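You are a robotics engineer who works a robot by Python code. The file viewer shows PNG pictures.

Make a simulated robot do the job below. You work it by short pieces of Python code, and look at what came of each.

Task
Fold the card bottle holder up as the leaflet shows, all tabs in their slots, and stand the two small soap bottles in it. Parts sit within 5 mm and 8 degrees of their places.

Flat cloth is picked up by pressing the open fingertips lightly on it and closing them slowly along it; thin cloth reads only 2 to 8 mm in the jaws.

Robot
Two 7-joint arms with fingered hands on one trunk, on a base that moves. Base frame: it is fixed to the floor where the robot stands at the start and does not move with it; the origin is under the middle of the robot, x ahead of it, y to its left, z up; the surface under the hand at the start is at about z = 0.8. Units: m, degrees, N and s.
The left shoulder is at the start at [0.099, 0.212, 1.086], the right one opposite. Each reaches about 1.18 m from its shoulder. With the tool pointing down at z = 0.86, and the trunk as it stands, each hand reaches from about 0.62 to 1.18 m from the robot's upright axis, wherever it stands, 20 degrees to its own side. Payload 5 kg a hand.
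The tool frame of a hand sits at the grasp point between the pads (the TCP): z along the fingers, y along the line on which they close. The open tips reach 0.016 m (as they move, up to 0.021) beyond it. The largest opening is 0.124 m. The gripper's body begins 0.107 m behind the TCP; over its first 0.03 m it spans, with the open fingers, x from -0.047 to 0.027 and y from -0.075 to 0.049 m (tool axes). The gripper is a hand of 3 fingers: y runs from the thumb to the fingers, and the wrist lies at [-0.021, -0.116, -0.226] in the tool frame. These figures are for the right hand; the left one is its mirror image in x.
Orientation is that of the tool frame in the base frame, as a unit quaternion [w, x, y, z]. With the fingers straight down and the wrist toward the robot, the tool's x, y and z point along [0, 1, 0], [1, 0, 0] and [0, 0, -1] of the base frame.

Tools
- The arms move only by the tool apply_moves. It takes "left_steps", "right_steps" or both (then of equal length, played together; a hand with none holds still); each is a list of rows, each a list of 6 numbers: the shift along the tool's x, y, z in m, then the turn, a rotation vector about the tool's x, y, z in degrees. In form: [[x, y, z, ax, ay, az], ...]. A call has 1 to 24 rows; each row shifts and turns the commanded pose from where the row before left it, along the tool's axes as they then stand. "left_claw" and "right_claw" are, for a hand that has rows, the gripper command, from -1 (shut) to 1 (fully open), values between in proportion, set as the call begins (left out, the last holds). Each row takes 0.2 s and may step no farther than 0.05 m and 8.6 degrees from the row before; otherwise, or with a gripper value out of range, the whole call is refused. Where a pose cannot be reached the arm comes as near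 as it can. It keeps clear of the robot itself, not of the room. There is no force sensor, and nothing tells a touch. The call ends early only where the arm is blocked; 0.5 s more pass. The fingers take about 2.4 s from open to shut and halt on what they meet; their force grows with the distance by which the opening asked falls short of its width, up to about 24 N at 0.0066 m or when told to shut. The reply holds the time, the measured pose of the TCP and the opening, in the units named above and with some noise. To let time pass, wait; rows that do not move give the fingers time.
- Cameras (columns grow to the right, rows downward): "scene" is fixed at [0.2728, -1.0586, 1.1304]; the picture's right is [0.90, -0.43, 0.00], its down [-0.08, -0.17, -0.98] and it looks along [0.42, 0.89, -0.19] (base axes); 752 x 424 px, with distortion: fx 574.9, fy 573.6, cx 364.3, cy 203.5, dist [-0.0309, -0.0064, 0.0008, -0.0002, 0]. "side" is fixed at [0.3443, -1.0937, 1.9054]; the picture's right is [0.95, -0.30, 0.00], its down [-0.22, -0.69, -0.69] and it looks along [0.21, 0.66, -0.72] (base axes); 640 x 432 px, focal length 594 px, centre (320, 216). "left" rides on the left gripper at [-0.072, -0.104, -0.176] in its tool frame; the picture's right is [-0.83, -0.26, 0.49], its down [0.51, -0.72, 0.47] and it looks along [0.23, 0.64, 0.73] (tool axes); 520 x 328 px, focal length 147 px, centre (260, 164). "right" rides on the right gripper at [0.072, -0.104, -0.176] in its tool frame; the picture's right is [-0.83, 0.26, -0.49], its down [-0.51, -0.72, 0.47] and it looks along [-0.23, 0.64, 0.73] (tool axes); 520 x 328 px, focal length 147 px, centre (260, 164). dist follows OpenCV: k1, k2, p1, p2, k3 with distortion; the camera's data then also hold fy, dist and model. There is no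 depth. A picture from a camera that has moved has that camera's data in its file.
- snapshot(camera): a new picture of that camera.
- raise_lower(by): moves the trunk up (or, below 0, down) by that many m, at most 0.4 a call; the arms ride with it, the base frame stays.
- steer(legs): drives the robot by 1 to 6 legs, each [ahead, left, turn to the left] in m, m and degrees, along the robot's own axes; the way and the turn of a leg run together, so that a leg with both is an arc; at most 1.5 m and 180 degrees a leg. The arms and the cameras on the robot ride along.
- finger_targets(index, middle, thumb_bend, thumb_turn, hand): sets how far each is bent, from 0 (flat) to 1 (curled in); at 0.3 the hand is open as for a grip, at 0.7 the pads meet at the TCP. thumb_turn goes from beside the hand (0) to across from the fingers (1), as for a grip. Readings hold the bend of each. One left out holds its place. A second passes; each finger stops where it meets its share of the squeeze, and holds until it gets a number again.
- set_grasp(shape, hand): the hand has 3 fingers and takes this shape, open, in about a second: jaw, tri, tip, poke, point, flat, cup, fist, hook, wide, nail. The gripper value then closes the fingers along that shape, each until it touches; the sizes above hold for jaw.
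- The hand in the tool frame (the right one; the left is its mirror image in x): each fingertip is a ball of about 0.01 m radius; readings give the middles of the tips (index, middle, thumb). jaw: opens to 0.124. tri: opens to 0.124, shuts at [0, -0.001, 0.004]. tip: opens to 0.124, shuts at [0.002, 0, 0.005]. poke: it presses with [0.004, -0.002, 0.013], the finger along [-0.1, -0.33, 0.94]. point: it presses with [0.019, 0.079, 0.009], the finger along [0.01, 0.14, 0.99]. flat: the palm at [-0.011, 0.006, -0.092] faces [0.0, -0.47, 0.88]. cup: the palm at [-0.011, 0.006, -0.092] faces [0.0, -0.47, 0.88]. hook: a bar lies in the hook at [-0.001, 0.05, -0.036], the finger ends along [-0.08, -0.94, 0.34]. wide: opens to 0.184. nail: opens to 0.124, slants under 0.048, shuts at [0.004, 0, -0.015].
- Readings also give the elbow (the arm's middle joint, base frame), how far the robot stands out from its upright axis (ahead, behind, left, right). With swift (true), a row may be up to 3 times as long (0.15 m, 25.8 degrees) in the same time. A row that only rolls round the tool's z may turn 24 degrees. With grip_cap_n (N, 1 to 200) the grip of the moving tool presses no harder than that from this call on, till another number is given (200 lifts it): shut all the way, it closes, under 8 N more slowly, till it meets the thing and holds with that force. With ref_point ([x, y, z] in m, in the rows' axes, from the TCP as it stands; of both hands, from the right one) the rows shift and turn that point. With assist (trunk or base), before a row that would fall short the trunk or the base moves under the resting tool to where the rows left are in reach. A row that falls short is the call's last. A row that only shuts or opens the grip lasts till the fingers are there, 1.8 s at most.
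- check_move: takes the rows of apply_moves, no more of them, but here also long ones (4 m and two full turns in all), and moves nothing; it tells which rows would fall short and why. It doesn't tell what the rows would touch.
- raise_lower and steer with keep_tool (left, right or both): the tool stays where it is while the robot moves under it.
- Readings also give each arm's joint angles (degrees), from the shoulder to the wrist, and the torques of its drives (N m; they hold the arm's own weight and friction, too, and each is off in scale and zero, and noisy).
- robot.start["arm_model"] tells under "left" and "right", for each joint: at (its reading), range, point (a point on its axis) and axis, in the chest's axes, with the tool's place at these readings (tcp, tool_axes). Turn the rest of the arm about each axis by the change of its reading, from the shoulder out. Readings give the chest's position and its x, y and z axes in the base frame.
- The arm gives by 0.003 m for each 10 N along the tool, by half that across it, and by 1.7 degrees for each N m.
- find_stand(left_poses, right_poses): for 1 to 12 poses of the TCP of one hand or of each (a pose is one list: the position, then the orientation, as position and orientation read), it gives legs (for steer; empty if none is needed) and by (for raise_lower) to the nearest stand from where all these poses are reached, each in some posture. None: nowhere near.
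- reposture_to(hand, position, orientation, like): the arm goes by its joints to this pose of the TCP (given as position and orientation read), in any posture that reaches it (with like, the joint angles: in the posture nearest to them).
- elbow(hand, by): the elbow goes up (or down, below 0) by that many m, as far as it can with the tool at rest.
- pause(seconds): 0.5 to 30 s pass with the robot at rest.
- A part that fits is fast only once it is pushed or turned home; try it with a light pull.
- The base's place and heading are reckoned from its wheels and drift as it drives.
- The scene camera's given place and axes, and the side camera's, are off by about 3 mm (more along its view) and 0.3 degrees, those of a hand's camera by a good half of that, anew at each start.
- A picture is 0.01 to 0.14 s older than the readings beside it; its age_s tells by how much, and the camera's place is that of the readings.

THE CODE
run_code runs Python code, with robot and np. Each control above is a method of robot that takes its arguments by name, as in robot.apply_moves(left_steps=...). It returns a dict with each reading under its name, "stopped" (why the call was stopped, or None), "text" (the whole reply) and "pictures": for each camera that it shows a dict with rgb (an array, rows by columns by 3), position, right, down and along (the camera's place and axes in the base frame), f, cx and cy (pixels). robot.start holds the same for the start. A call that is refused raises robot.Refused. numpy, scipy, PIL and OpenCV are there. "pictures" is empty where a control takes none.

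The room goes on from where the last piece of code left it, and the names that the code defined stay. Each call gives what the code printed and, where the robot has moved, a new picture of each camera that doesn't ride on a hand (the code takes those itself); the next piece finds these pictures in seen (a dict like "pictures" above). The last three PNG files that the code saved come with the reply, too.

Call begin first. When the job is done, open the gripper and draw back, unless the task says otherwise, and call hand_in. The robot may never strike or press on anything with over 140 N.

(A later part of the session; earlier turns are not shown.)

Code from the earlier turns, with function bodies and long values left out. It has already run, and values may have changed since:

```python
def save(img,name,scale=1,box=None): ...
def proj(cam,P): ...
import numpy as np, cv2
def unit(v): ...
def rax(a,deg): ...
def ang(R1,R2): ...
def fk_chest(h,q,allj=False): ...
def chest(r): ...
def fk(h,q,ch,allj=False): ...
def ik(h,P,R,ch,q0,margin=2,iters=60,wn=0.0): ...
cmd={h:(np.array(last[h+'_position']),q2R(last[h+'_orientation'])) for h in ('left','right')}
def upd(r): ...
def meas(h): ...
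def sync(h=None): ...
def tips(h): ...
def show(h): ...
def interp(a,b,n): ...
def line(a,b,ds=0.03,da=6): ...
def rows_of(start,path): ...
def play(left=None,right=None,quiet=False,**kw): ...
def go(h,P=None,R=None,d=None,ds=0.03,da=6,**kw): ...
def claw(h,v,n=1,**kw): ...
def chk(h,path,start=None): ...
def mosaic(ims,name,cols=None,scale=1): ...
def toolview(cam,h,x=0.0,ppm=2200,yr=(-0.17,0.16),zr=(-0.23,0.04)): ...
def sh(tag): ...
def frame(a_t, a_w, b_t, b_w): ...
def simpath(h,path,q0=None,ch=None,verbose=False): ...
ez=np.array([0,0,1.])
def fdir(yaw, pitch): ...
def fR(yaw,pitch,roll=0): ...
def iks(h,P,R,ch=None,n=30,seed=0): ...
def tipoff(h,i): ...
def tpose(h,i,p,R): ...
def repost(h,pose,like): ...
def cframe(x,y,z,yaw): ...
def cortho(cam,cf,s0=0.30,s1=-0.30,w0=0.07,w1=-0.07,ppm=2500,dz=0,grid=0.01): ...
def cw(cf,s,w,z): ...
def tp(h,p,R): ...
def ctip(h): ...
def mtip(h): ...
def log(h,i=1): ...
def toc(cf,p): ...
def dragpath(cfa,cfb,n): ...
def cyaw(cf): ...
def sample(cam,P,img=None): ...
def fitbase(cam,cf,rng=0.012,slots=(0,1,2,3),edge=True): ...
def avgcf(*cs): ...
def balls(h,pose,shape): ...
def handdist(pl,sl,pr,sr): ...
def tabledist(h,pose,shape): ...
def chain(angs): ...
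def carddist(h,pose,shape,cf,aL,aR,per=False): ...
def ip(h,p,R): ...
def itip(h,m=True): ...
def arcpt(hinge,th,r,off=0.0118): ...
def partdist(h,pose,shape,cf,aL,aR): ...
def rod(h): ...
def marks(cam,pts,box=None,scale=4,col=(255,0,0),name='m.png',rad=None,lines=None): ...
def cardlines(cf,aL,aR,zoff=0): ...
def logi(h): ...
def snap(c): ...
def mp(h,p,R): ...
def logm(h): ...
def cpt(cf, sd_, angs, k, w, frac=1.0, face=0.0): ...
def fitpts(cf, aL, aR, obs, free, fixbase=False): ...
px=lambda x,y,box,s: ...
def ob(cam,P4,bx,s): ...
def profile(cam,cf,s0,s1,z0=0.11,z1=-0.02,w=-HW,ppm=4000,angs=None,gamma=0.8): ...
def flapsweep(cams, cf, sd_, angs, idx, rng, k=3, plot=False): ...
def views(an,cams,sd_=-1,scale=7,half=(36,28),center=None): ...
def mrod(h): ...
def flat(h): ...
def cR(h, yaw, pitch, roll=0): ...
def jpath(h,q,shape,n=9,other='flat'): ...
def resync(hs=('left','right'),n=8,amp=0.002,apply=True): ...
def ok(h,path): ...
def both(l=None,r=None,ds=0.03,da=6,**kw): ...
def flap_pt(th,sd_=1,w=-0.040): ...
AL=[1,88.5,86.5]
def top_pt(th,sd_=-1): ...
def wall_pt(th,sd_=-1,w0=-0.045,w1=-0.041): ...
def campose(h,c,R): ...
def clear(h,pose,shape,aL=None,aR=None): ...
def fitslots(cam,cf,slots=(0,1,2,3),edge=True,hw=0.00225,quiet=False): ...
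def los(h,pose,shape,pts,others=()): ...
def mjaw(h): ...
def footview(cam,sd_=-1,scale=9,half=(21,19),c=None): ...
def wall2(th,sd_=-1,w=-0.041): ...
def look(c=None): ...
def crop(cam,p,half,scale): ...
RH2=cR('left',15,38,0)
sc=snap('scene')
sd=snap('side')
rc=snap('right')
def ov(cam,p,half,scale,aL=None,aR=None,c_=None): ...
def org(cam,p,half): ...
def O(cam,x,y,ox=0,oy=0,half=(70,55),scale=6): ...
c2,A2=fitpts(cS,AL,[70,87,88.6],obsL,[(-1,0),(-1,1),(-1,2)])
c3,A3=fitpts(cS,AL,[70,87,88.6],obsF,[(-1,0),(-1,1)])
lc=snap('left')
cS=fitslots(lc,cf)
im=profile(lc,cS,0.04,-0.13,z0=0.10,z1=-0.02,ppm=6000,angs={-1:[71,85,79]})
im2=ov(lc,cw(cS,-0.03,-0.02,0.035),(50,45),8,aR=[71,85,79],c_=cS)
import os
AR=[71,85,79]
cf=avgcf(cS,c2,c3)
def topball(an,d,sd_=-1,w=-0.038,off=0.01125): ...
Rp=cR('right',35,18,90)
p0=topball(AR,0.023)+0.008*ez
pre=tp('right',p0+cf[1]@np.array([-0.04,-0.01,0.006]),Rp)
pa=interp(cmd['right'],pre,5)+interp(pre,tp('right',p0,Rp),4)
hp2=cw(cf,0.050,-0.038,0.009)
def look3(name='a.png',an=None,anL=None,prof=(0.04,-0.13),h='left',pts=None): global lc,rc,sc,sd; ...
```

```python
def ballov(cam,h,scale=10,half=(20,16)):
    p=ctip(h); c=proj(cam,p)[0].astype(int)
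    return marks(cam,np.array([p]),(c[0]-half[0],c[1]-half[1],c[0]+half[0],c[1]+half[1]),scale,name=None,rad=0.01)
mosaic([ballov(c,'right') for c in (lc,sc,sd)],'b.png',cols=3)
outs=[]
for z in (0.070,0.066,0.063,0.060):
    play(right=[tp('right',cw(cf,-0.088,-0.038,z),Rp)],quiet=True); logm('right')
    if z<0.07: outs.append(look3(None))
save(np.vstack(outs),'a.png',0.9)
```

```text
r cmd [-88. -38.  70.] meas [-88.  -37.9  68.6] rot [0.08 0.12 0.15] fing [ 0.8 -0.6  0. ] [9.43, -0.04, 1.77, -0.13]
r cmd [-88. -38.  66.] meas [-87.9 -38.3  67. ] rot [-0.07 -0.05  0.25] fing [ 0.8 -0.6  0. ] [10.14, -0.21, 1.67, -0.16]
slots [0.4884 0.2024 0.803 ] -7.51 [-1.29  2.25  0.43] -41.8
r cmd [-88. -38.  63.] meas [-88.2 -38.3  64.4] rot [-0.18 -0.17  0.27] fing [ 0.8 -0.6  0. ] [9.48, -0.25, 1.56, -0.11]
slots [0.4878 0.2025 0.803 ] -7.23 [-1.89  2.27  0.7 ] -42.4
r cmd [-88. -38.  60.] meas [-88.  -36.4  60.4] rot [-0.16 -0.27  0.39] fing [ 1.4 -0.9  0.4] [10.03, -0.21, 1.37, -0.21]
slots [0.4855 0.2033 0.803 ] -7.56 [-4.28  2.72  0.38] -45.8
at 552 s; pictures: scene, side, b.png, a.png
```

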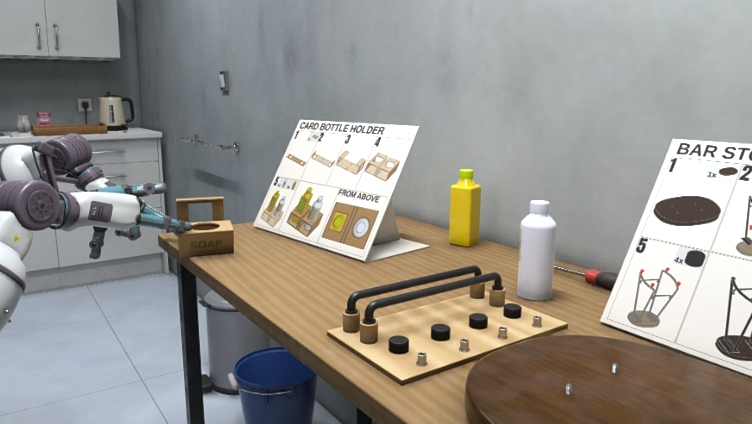

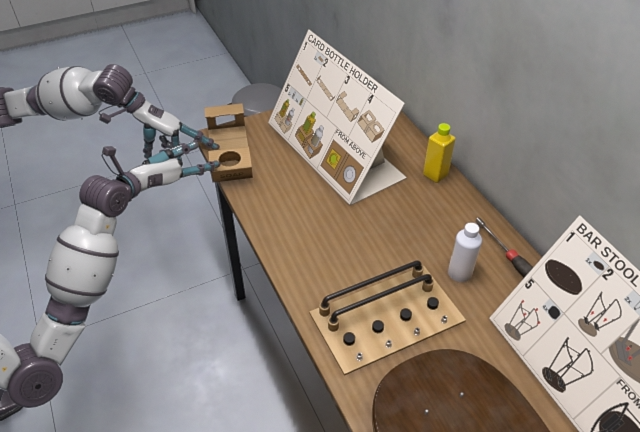

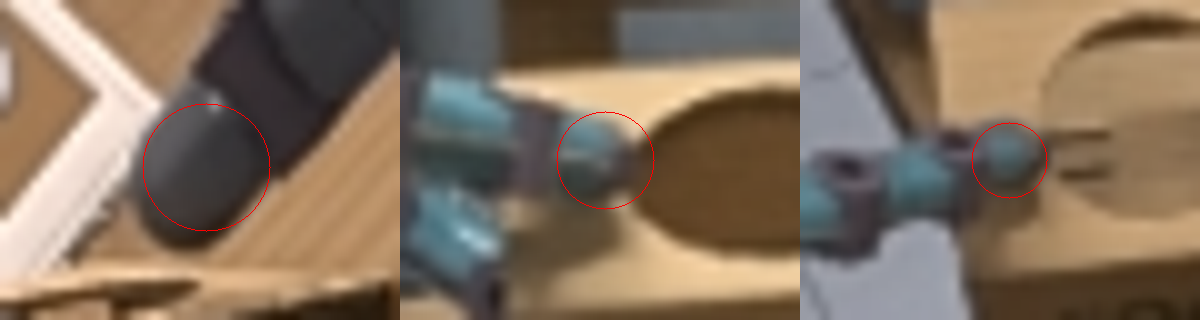

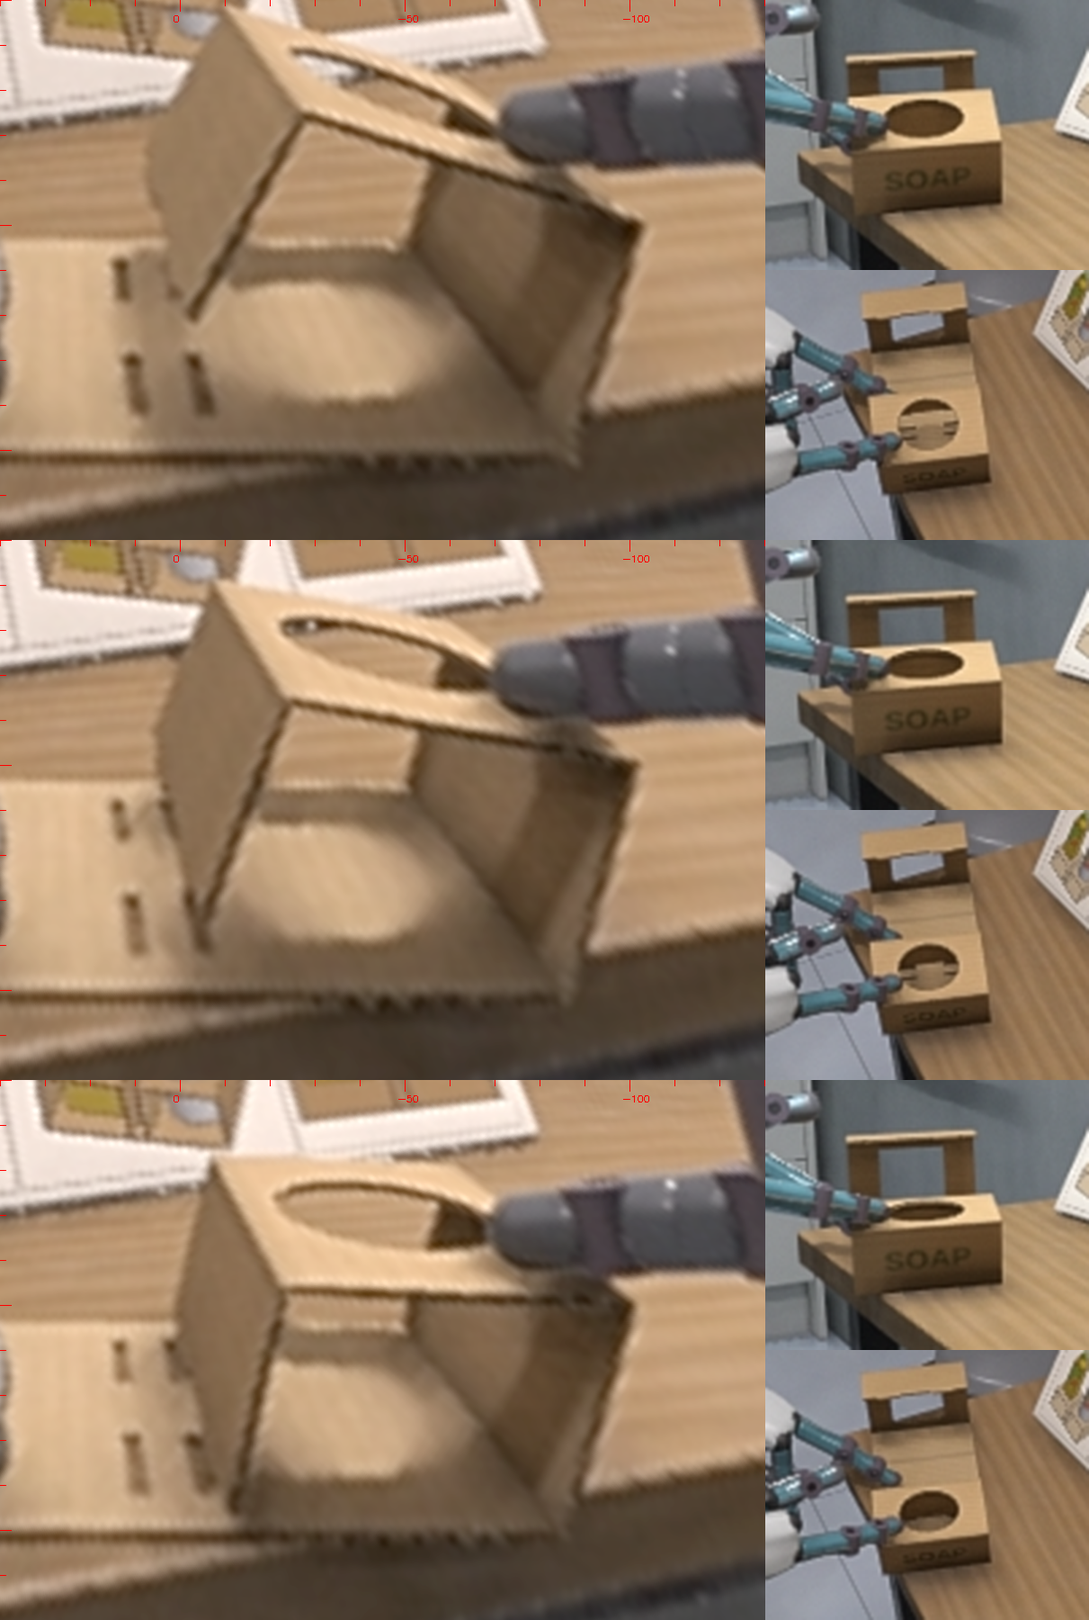

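```python
outs=[]
for s,z in ((-0.088,0.0575),(-0.085,0.058),(-0.082,0.0585)):
    play(right=[tp('right',cw(cf,s,-0.038,z),Rp)],quiet=True); logm('right')
    outs.append(look3(None))
save(np.vstack(outs),'a.png',0.9)
```

```text
r cmd [-88.  -38.   57.5] meas [-86.6 -36.5  58.5] rot [-0.28 -0.51  0.32] fing [ 2.3 -0.2  0.1] [9.29, 0.12, 1.16, -0.19]
slots [0.4915 0.2016 0.803 ] -7.04 [1.88 1.88 0.89] -40.1
r cmd [-85. -38.  58.] meas [-83.5 -38.2  59.5] rot [-0.28 -0.51  0.32] fing [ 1.8  0.9 -0.4] [9.5, 0.02, 1.12, -0.02]
slots [0.491  0.2015 0.803 ] -7.16 [1.39 1.7  0.78] -42.1
r cmd [-82.  -38.   58.5] meas [-82.2 -36.6  60.1] rot [-0.26 -0.35  0.12] fing [ 2.2 -0.7 -0.5] [8.85, 0.07, 1.22, -0.14]
slots [0.4906 0.2022 0.803 ] -7.79 [0.94 2.32 0.15] -42.0
at 554 s; pictures: scene, side, a.png
```

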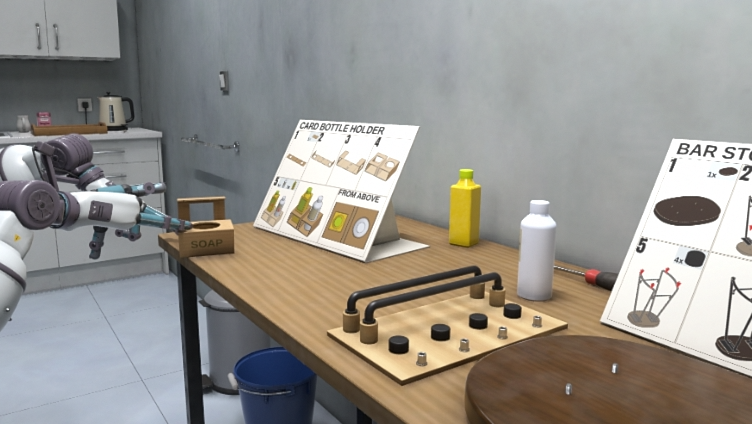

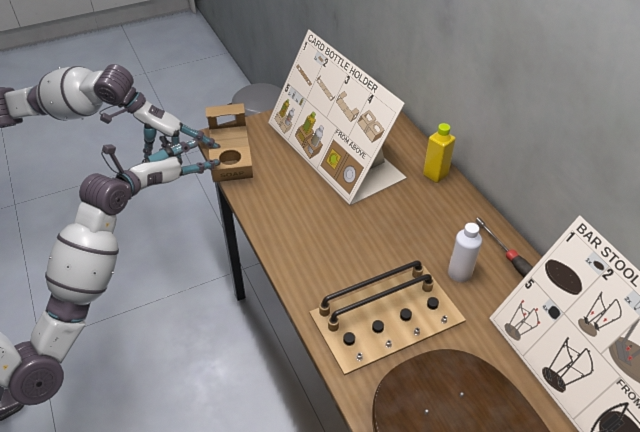

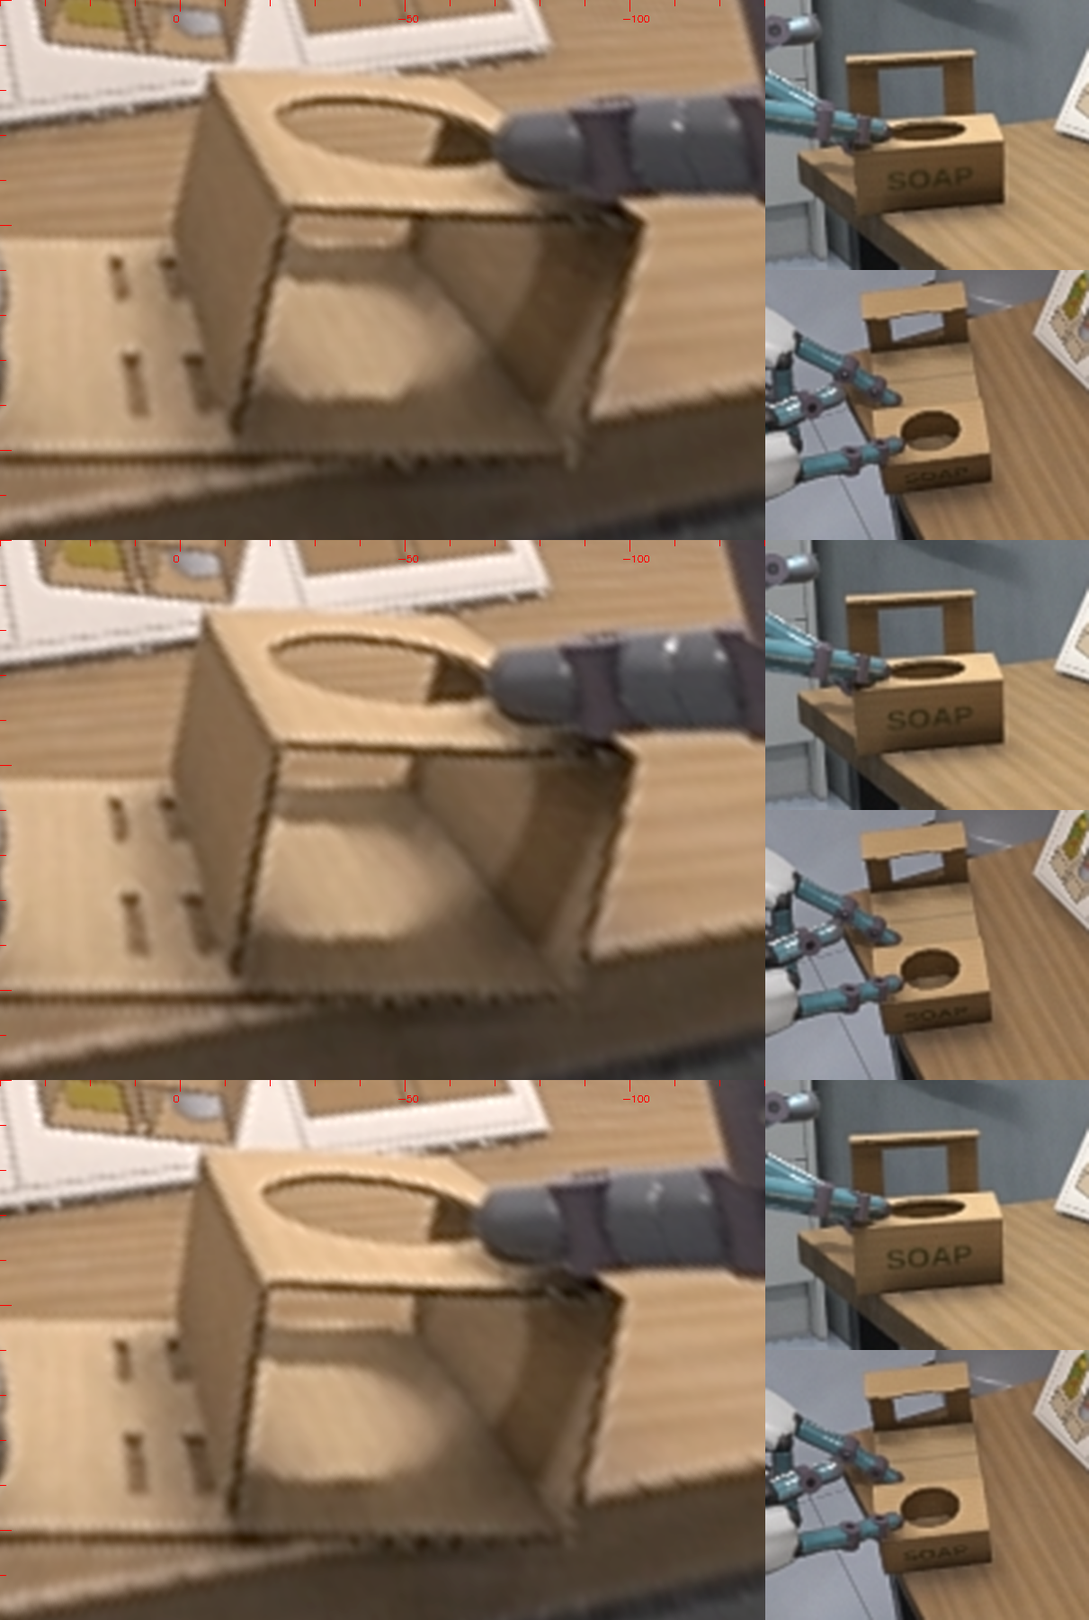

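```python
outs=[]
for s,z in ((-0.079,0.0592),(-0.076,0.0597),(-0.073,0.060)):
    play(right=[tp('right',cw(cf,s,-0.038,z),Rp)],quiet=True); logm('right')
    outs.append(look3(None))
save(np.vstack(outs),'a.png',0.9)
```

```text
r cmd [-79.  -38.   59.2] meas [-80.5 -35.6  61.1] rot [-0.26 -0.35  0.12] fing [ 2.2 -0.7 -0.5] [10.35, 0.15, 1.21, -0.05]
slots [0.4882 0.2037 0.803 ] -6.33 [-1.74  3.51  1.6 ] -39.4
r cmd [-76.  -38.   59.7] meas [-77.8 -35.9  60.9] rot [-0.1  -0.43 -0.06] fing [ 2.2 -0.7 -0.5] [9.85, 0.1, 1.3, 0.07]
slots [0.4918 0.2022 0.803 ] -8.2 [ 2.12  2.48 -0.27] -40.1
r cmd [-73. -38.  60.] meas [-72.8 -37.6  61.7] rot [-0.29 -0.5  -0.21] fing [ 2.2 -0.7 -0.5] [9.45, 0.08, 1.32, -0.07]
slots [0.4922 0.2021 0.803 ] -8.86 [ 2.44  2.47 -0.92] -33.3
at 556 s; pictures: scene, side, a.png
```

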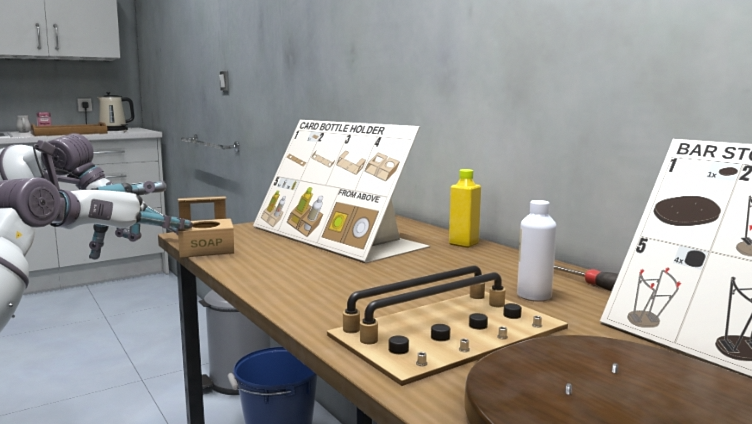

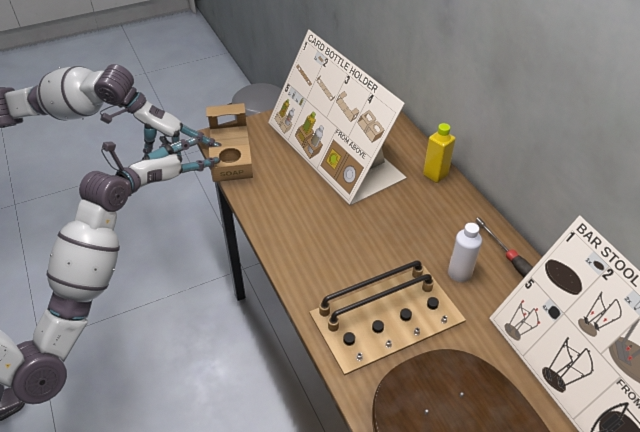

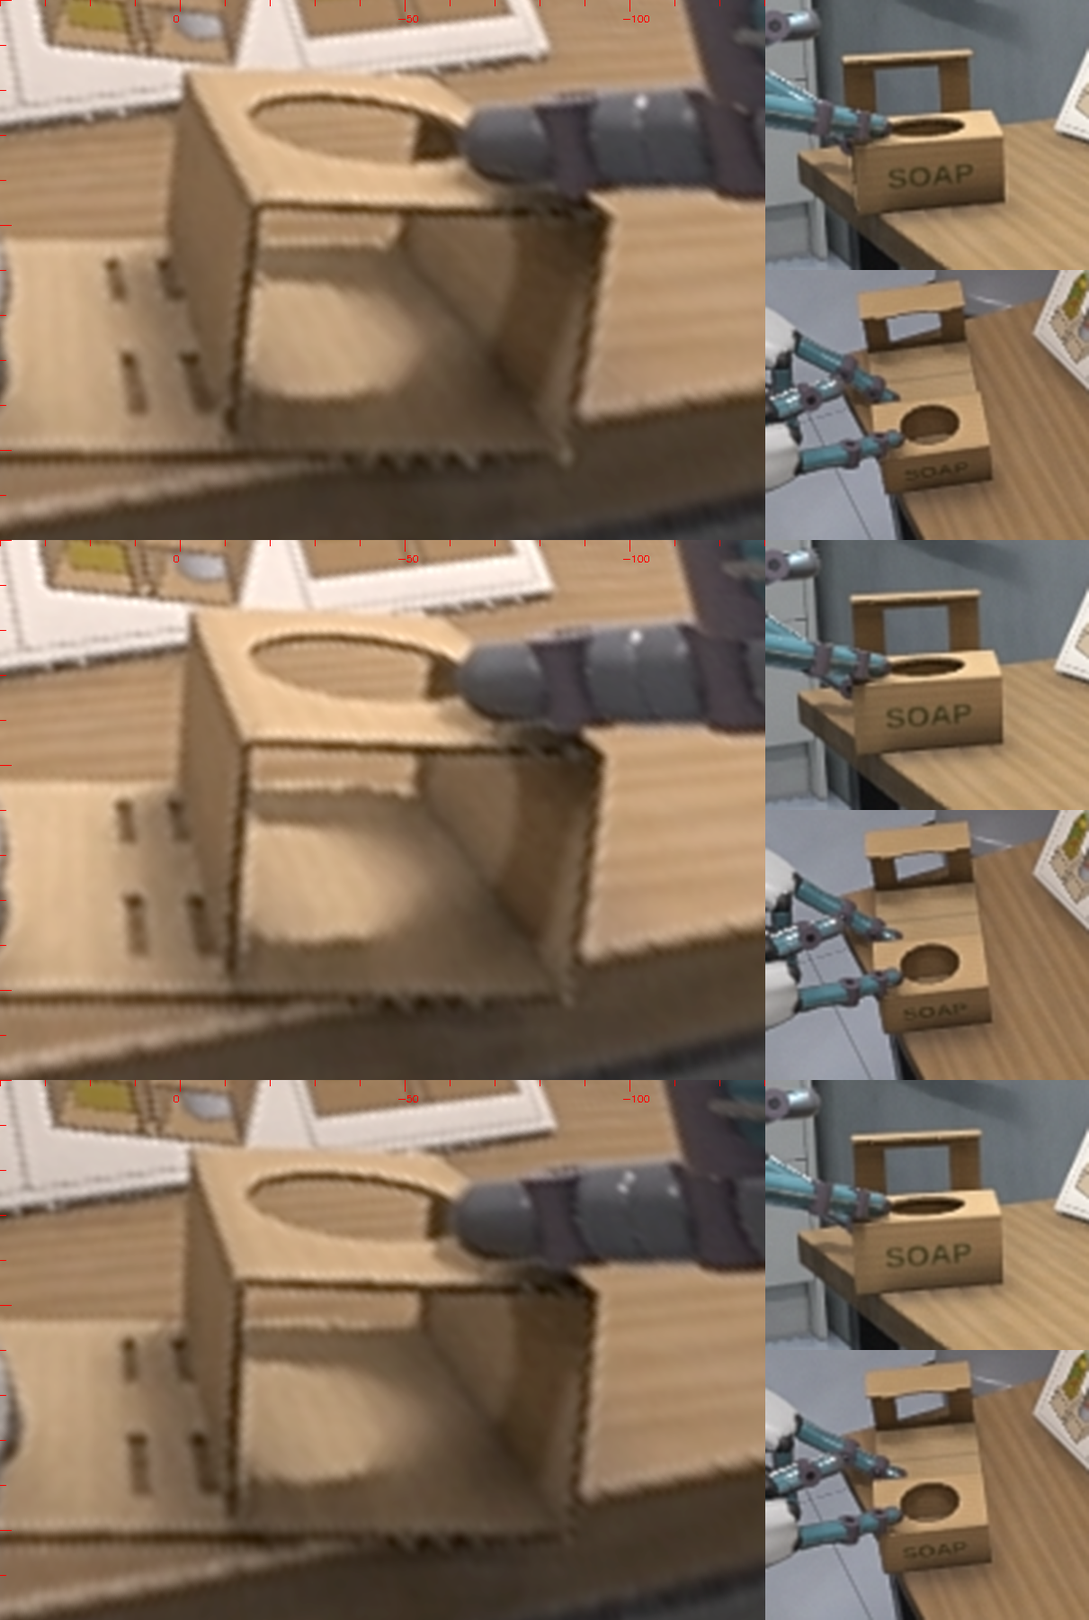

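```python
outs=[]
for s,z in ((-0.0705,0.0612),(-0.068,0.0618),(-0.0655,0.0622)):
    play(right=[tp('right',cw(cf,s,-0.038,z),Rp)],quiet=True); logm('right'); logm('left')
    outs.append(look3(None))
save(np.vstack(outs),'a.png',0.9)
```

```text
r cmd [-70.5 -38.   61.2] meas [-70.7 -38.1  62.5] rot [-0.17 -0.26 -0.13] fing [ 0.9 -0.7 -1.1] [9.77, -0.02, 1.55, -0.22]
l cmd [ 50. -38.   3.] meas [ 50.  -36.4   7.1] rot [-0.   -0.41  0.15] fing [-0.3  0.5 -1. ] [7.69, 0.34, -0.06, 0.47]
slots [0.4901 0.2052 0.803 ] -7.64 [0.02 5.25 0.29] -32.8
r cmd [-68.  -38.   61.8] meas [-67.1 -39.6  63. ] rot [-0.21 -0.19  0.05] fing [ 0.9 -0.7 -1.1] [9.99, -0.03, 1.59, -0.23]
l cmd [ 50. -38.   3.] meas [ 50.4 -38.6   6.1] rot [-0.01 -0.57  0.15] fing [-0.3  0.5 -1. ] [8.47, 0.15, 0.49, 0.34]
slots [0.4911 0.205  0.803 ] -7.57 [0.96 5.15 0.37] -33.4
r cmd [-65.5 -38.   62.2] meas [-67.  -38.   63.6] rot [-0.22 -0.32 -0.06] fing [ 0.9 -0.7 -1.1] [9.25, 0.06, 1.45, -0.1]
l cmd [ 50. -38.   3.] meas [ 50.2 -38.5   7. ] rot [-0.03 -0.9   0.15] fing [-0.2 -0.6  0.1] [7.62, 0.13, 0.54, 0.43]
slots [0.4874 0.1992 0.803 ] -7.83 [-1.89 -1.04  0.11] -11.1
at 558 s; pictures: scene, side, a.png
```

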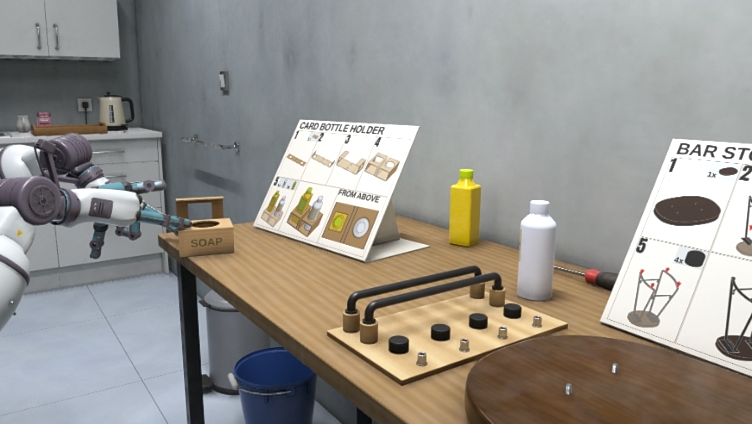

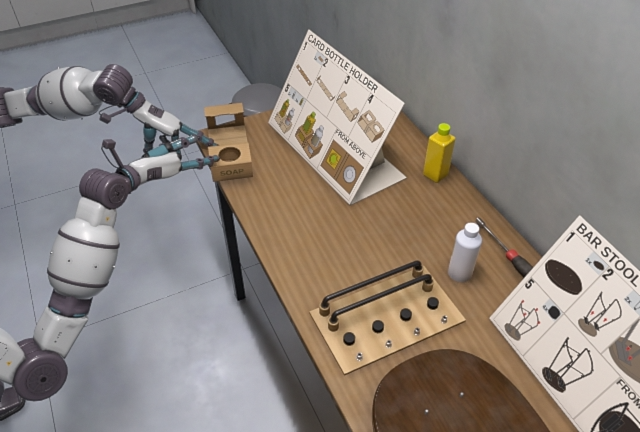

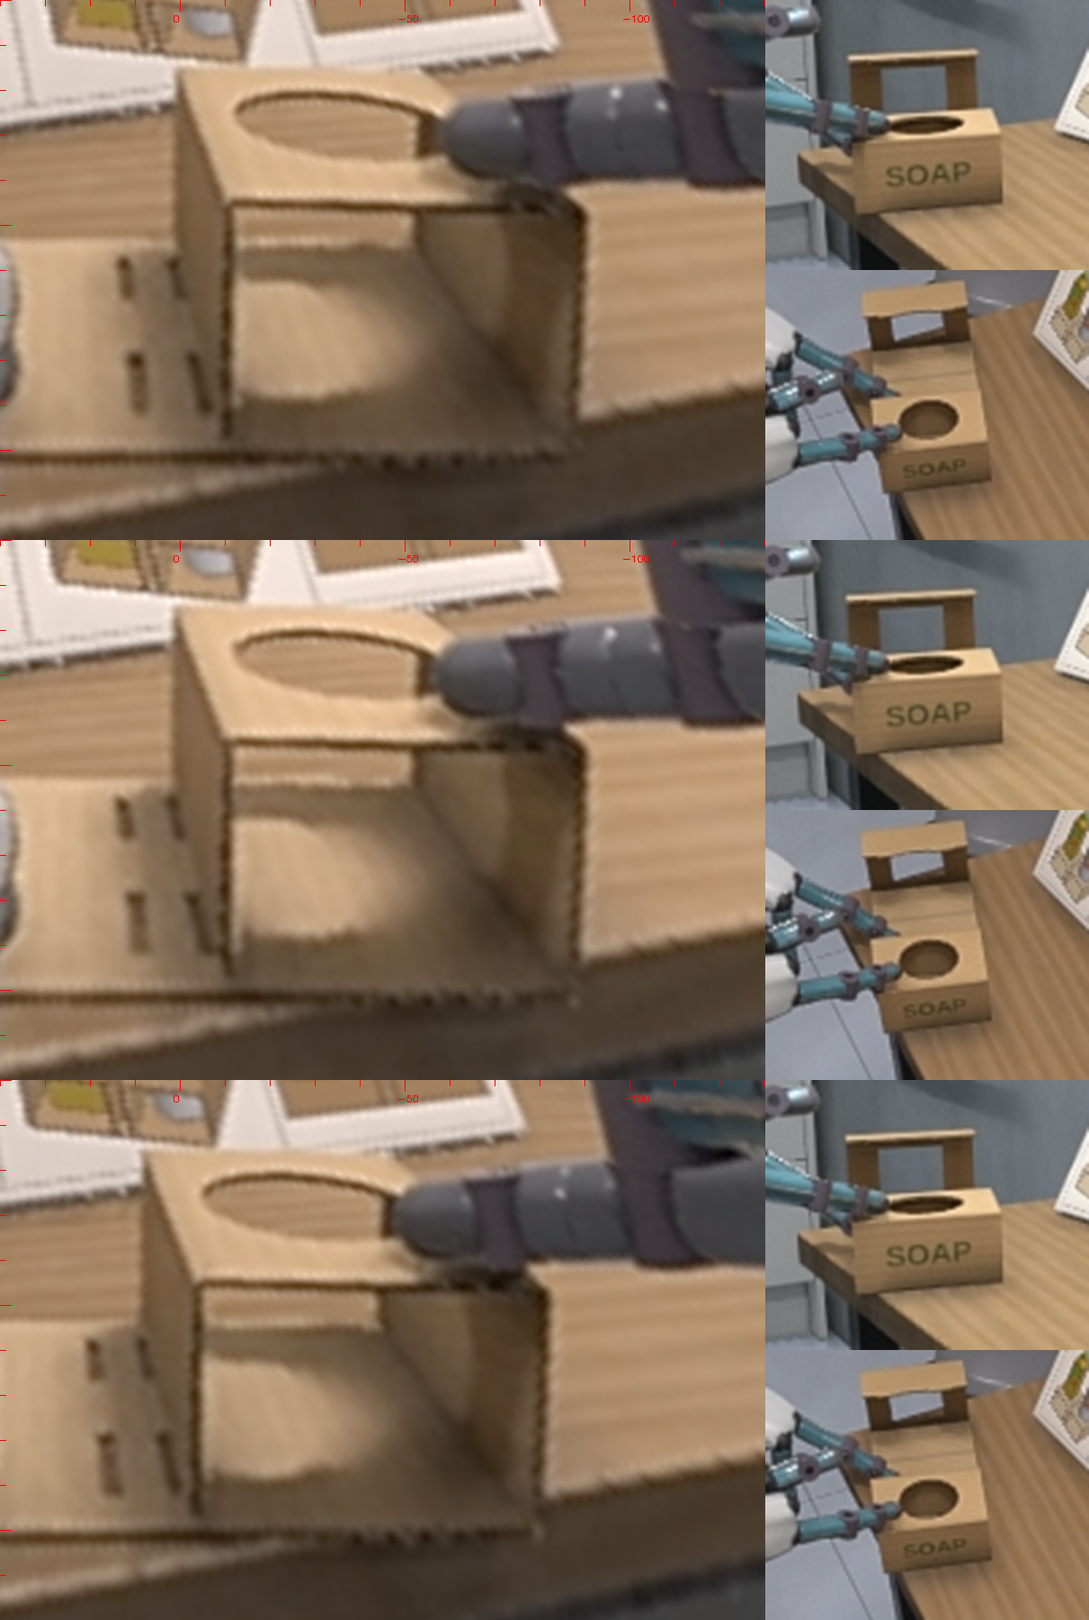

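```python
cf0=cf
cfv=cframe(*cw(cf,0.007,0,0),cyaw(cf))
def look3(name='a.png',an=None,anL=None,prof=(0.04,-0.13),h='left',slots=(0,1,2,3)):
    global sc,sd,lc,rc,cfv
    sc=snap('scene'); sd=snap('side'); lc=snap('left'); rc=snap('right')
    cam=lc if h=='left' else rc
    cfv=fitslots(cam,cfv,slots=slots)
    A={}
    if an: A[-1]=an
    if anL: A[1]=anL
    im=profile(cam,cfv,prof[0],prof[1],z0=0.10,z1=-0.02,ppm=5000,angs=A)
    a=crop(sc,cw(cf,0,0,0.035),(60,50),3); b=crop(sd,cw(cf,0,0,0.035),(60,50),3)
    right=np.vstack([a,b]); H=min(im.shape[0],right.shape[0])
    out=np.hstack([im[:H],right[:H]])
    if name: save(out,name)
    return out
play(left=[tp('left',hp2-0.008*ez,RH2)],quiet=True)
outs=[]
for s,z in ((-0.063,0.0626),(-0.0605,0.063)):
    play(right=[tp('right',cw(cf,s,-0.038,z),Rp)],quiet=True); logm('right'); logm('left')
    outs.append(look3(None))
save(np.vstack(outs),'a.png',0.9)
```

```text
r cmd [-63.  -38.   62.6] meas [-64.9 -37.6  63. ] rot [-0.17 -0.26 -0.13] fing [ 0.9 -0.7 -1.1] [9.08, -0.07, 1.44, -0.29]
l cmd [ 50. -38.   1.] meas [ 49.7 -38.2   1.2] rot [-0.08 -0.32  0.3 ] fing [-0.5  4.4 -7. ] [9.63, 0.03, 1.55, 0.42]
slots [0.4894 0.2057 0.803 ] -7.97 [-0.79 -1.37 -0.03] -34.8
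r cmd [-60.5 -38.   63. ] meas [-62.7 -37.3  62.4] rot [-0.11 -0.2  -0.08] fing [ 0.9 -0.7 -1.1] [10.09, -0.29, 1.52, -0.08]
l cmd [ 50. -38.   1.] meas [ 48.8 -37.9   5.7] rot [-0.03 -0.9   0.15] fing [-0.4  1.5 -1.7] [7.89, 0.21, 0.35, 0.45]
slots [0.4916 0.2064 0.803 ] -7.0 [2.06 0.99 0.97] -29.5
at 560 s; pictures: scene, side, a.png
```

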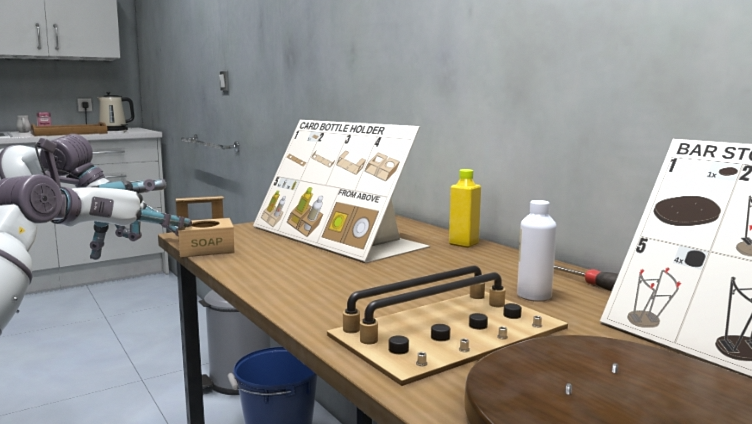

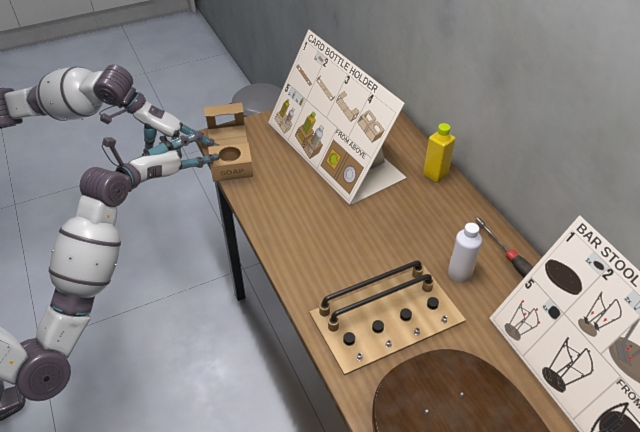

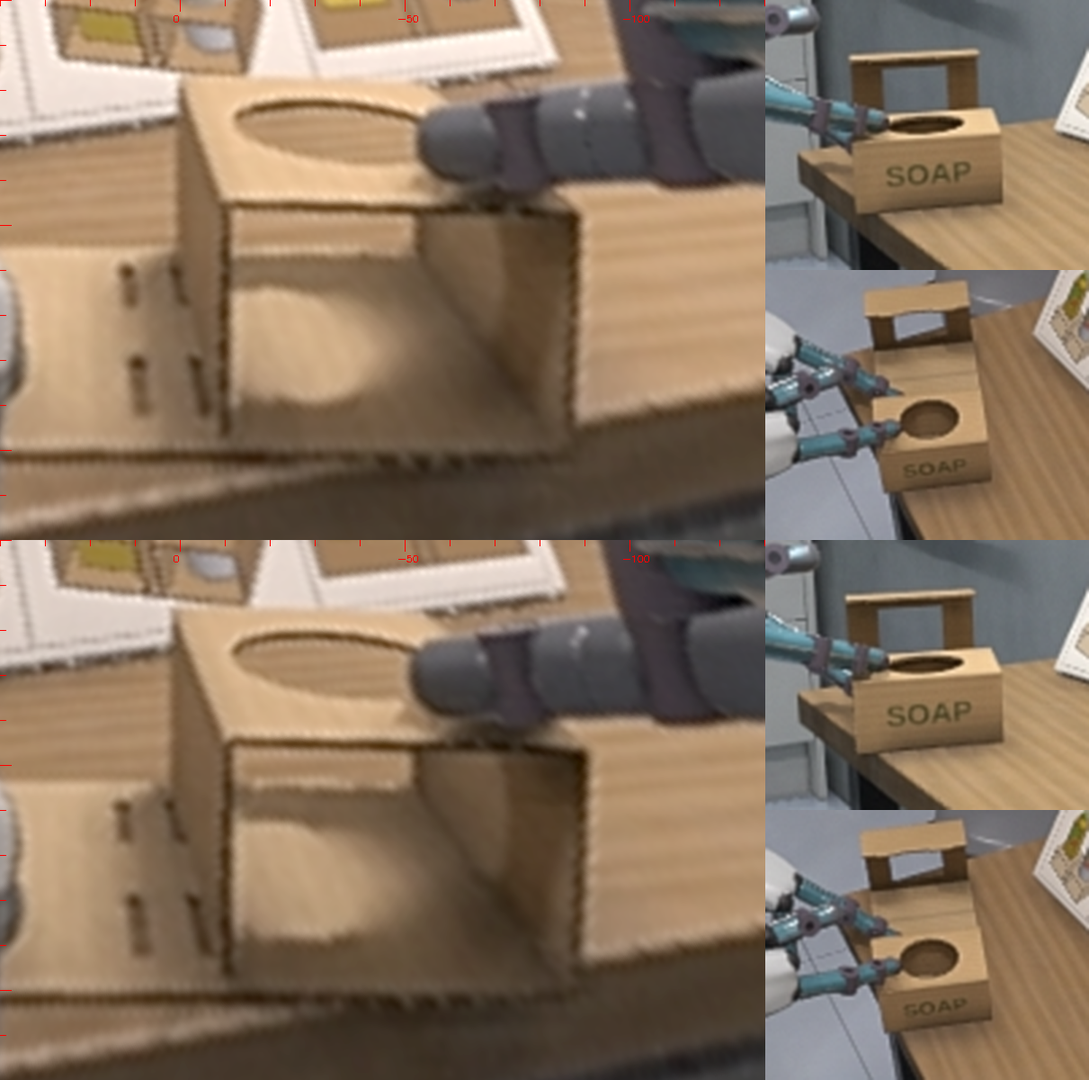

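```python
play(left=[tp('left',hp2-0.0065*ez,RH2)],right=[tp('right',cw(cf,-0.0605,-0.038,0.0602),Rp)],quiet=True); logm('right')
outs=[]
for s,z in ((-0.058,0.0602),(-0.0555,0.0602),(-0.053,0.0602)):
    play(right=[tp('right',cw(cf,s,-0.038,z),Rp)],quiet=True); logm('right'); logm('left')
    outs.append(look3(None))
save(np.vstack(outs),'a.png',0.9)
```

```text
r cmd [-60.5 -38.   60.2] meas [-61.7 -37.2  61.4] rot [-0.28 -0.37 -0.11] fing [ 2.3 -0.5 -0.2] [8.87, -0.19, 1.2, -0.13]
r cmd [-58.  -38.   60.2] meas [-58.2 -36.8  62. ] rot [-0.28 -0.37 -0.11] fing [ 2.3  0.  -1.5] [9.33, -0.08, 1.34, -0.05]
l cmd [ 50.  -38.    2.5] meas [ 49.4 -38.7   8. ] rot [-0.03 -0.9  -0.01] fing [ 0.9 -0.9  1.4] [7.24, 0.02, -0.08, 0.4]
slots [0.4898 0.2069 0.803 ] -5.6 [-1.78  0.25  1.4 ] -32.4
r cmd [-55.5 -38.   60.2] meas [-56.4 -36.9  61.6] rot [-0.22 -0.32 -0.06] fing [ 2.3  0.  -1.5] [8.62, 0.1, 1.46, -0.07]
l cmd [ 50.  -38.    2.5] meas [ 50.8 -38.1   4.4] rot [-0.02 -0.57  0.31] fing [-1.2  1.7 -1.7] [8.46, 0.22, 0.7, 0.33]
slots [0.4903 0.2088 0.803 ] -5.1 [0.31 1.99 0.51] -31.6
r cmd [-53.  -38.   60.2] meas [-54.1 -36.5  61.5] rot [-0.22 -0.32 -0.06] fing [ 2.3  0.  -1.5] [8.66, 0.02, 1.18, -0.03]
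l cmd [ 50.  -38.    2.5] meas [ 49.2 -38.    8.9] rot [-0.12 -0.97  0.05] fing [ 0.7 -1.6  0.9] [7.11, 0.29, 0.31, 0.35]
slots [0.4893 0.2083 0.803 ] -4.38 [-0.99 -0.59  0.72] -30.8
at 563 s; pictures: scene, side, a.png
```

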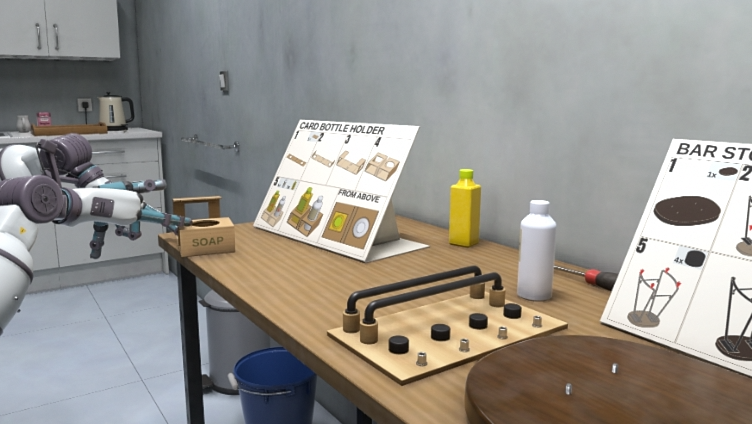

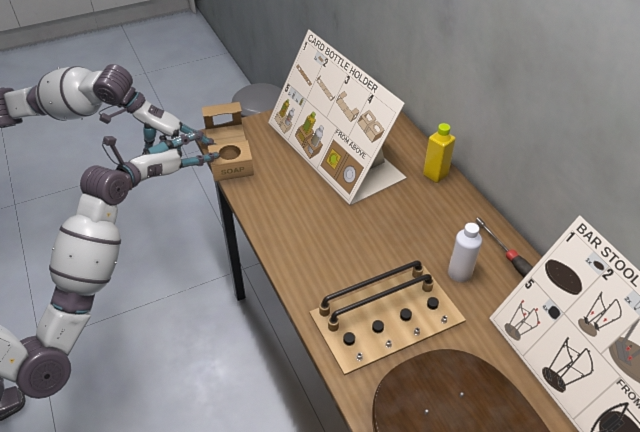

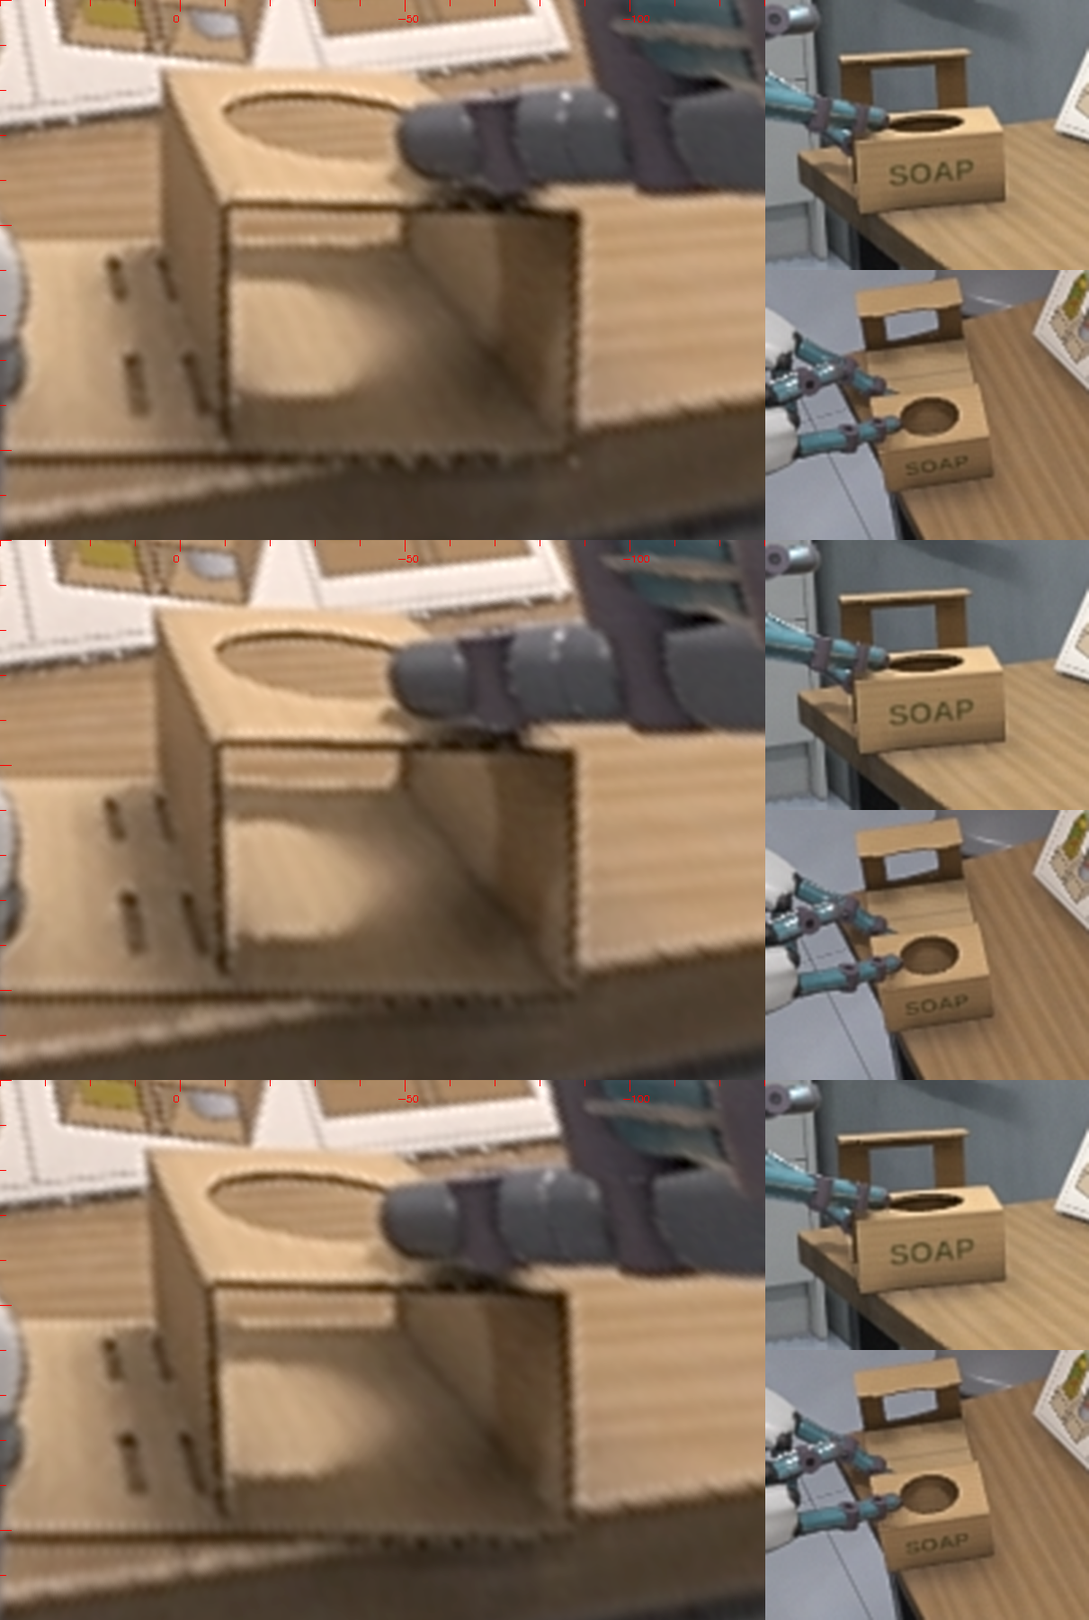

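```python
outs=[]
for s,z in ((-0.0525,0.0612),(-0.052,0.0622),(-0.0515,0.0632),(-0.051,0.0642)):
    play(right=[tp('right',cw(cf,s,-0.038,z),Rp)],quiet=True); logm('right')
    outs.append(look3(None)[100:,:851])
save(np.vstack([np.hstack(outs[:2]),np.hstack(outs[2:])]),'a.png',1)
```

```text
r cmd [-52.5 -38.   61.2] meas [-52.7 -35.7  61.9] rot [-0.22 -0.32 -0.06] fing [ 0.9 -0.5 -0.8] [9.63, 0.05, 1.45, -0.11]
slots [0.4905 0.2084 0.803 ] -4.4 [ 1.2   0.18 -0.02] -31.8
r cmd [-52.  -38.   62.2] meas [-52.  -38.   63.1] rot [-0.17 -0.26 -0.13] fing [ 0.9 -0.5 -0.8] [10.11, -0.15, 1.54, -0.04]
slots [0.4894 0.2092 0.803 ] -5.19 [-1.16  0.76 -0.79] -28.0
r cmd [-51.5 -38.   63.2] meas [-52.7 -38.4  64.3] rot [-0.11 -0.2  -0.08] fing [-0.7 -0.7 -0.2] [10.5, -0.2, 1.83, -0.17]
slots [0.4914 0.2062 0.803 ] -5.38 [ 2.26 -2.88 -0.19] -27.0
r cmd [-51.  -38.   64.2] meas [-52.2 -38.1  64.1] rot [-0.12 -0.07 -0.1 ] fing [-0.7 -0.7 -0.2] [9.61, -0.29, 1.67, -0.09]
slots [0.4905 0.2079 0.803 ] -6.26 [-1.04  1.63 -0.88] -24.0
at 566 s; pictures: scene, side, a.png
```

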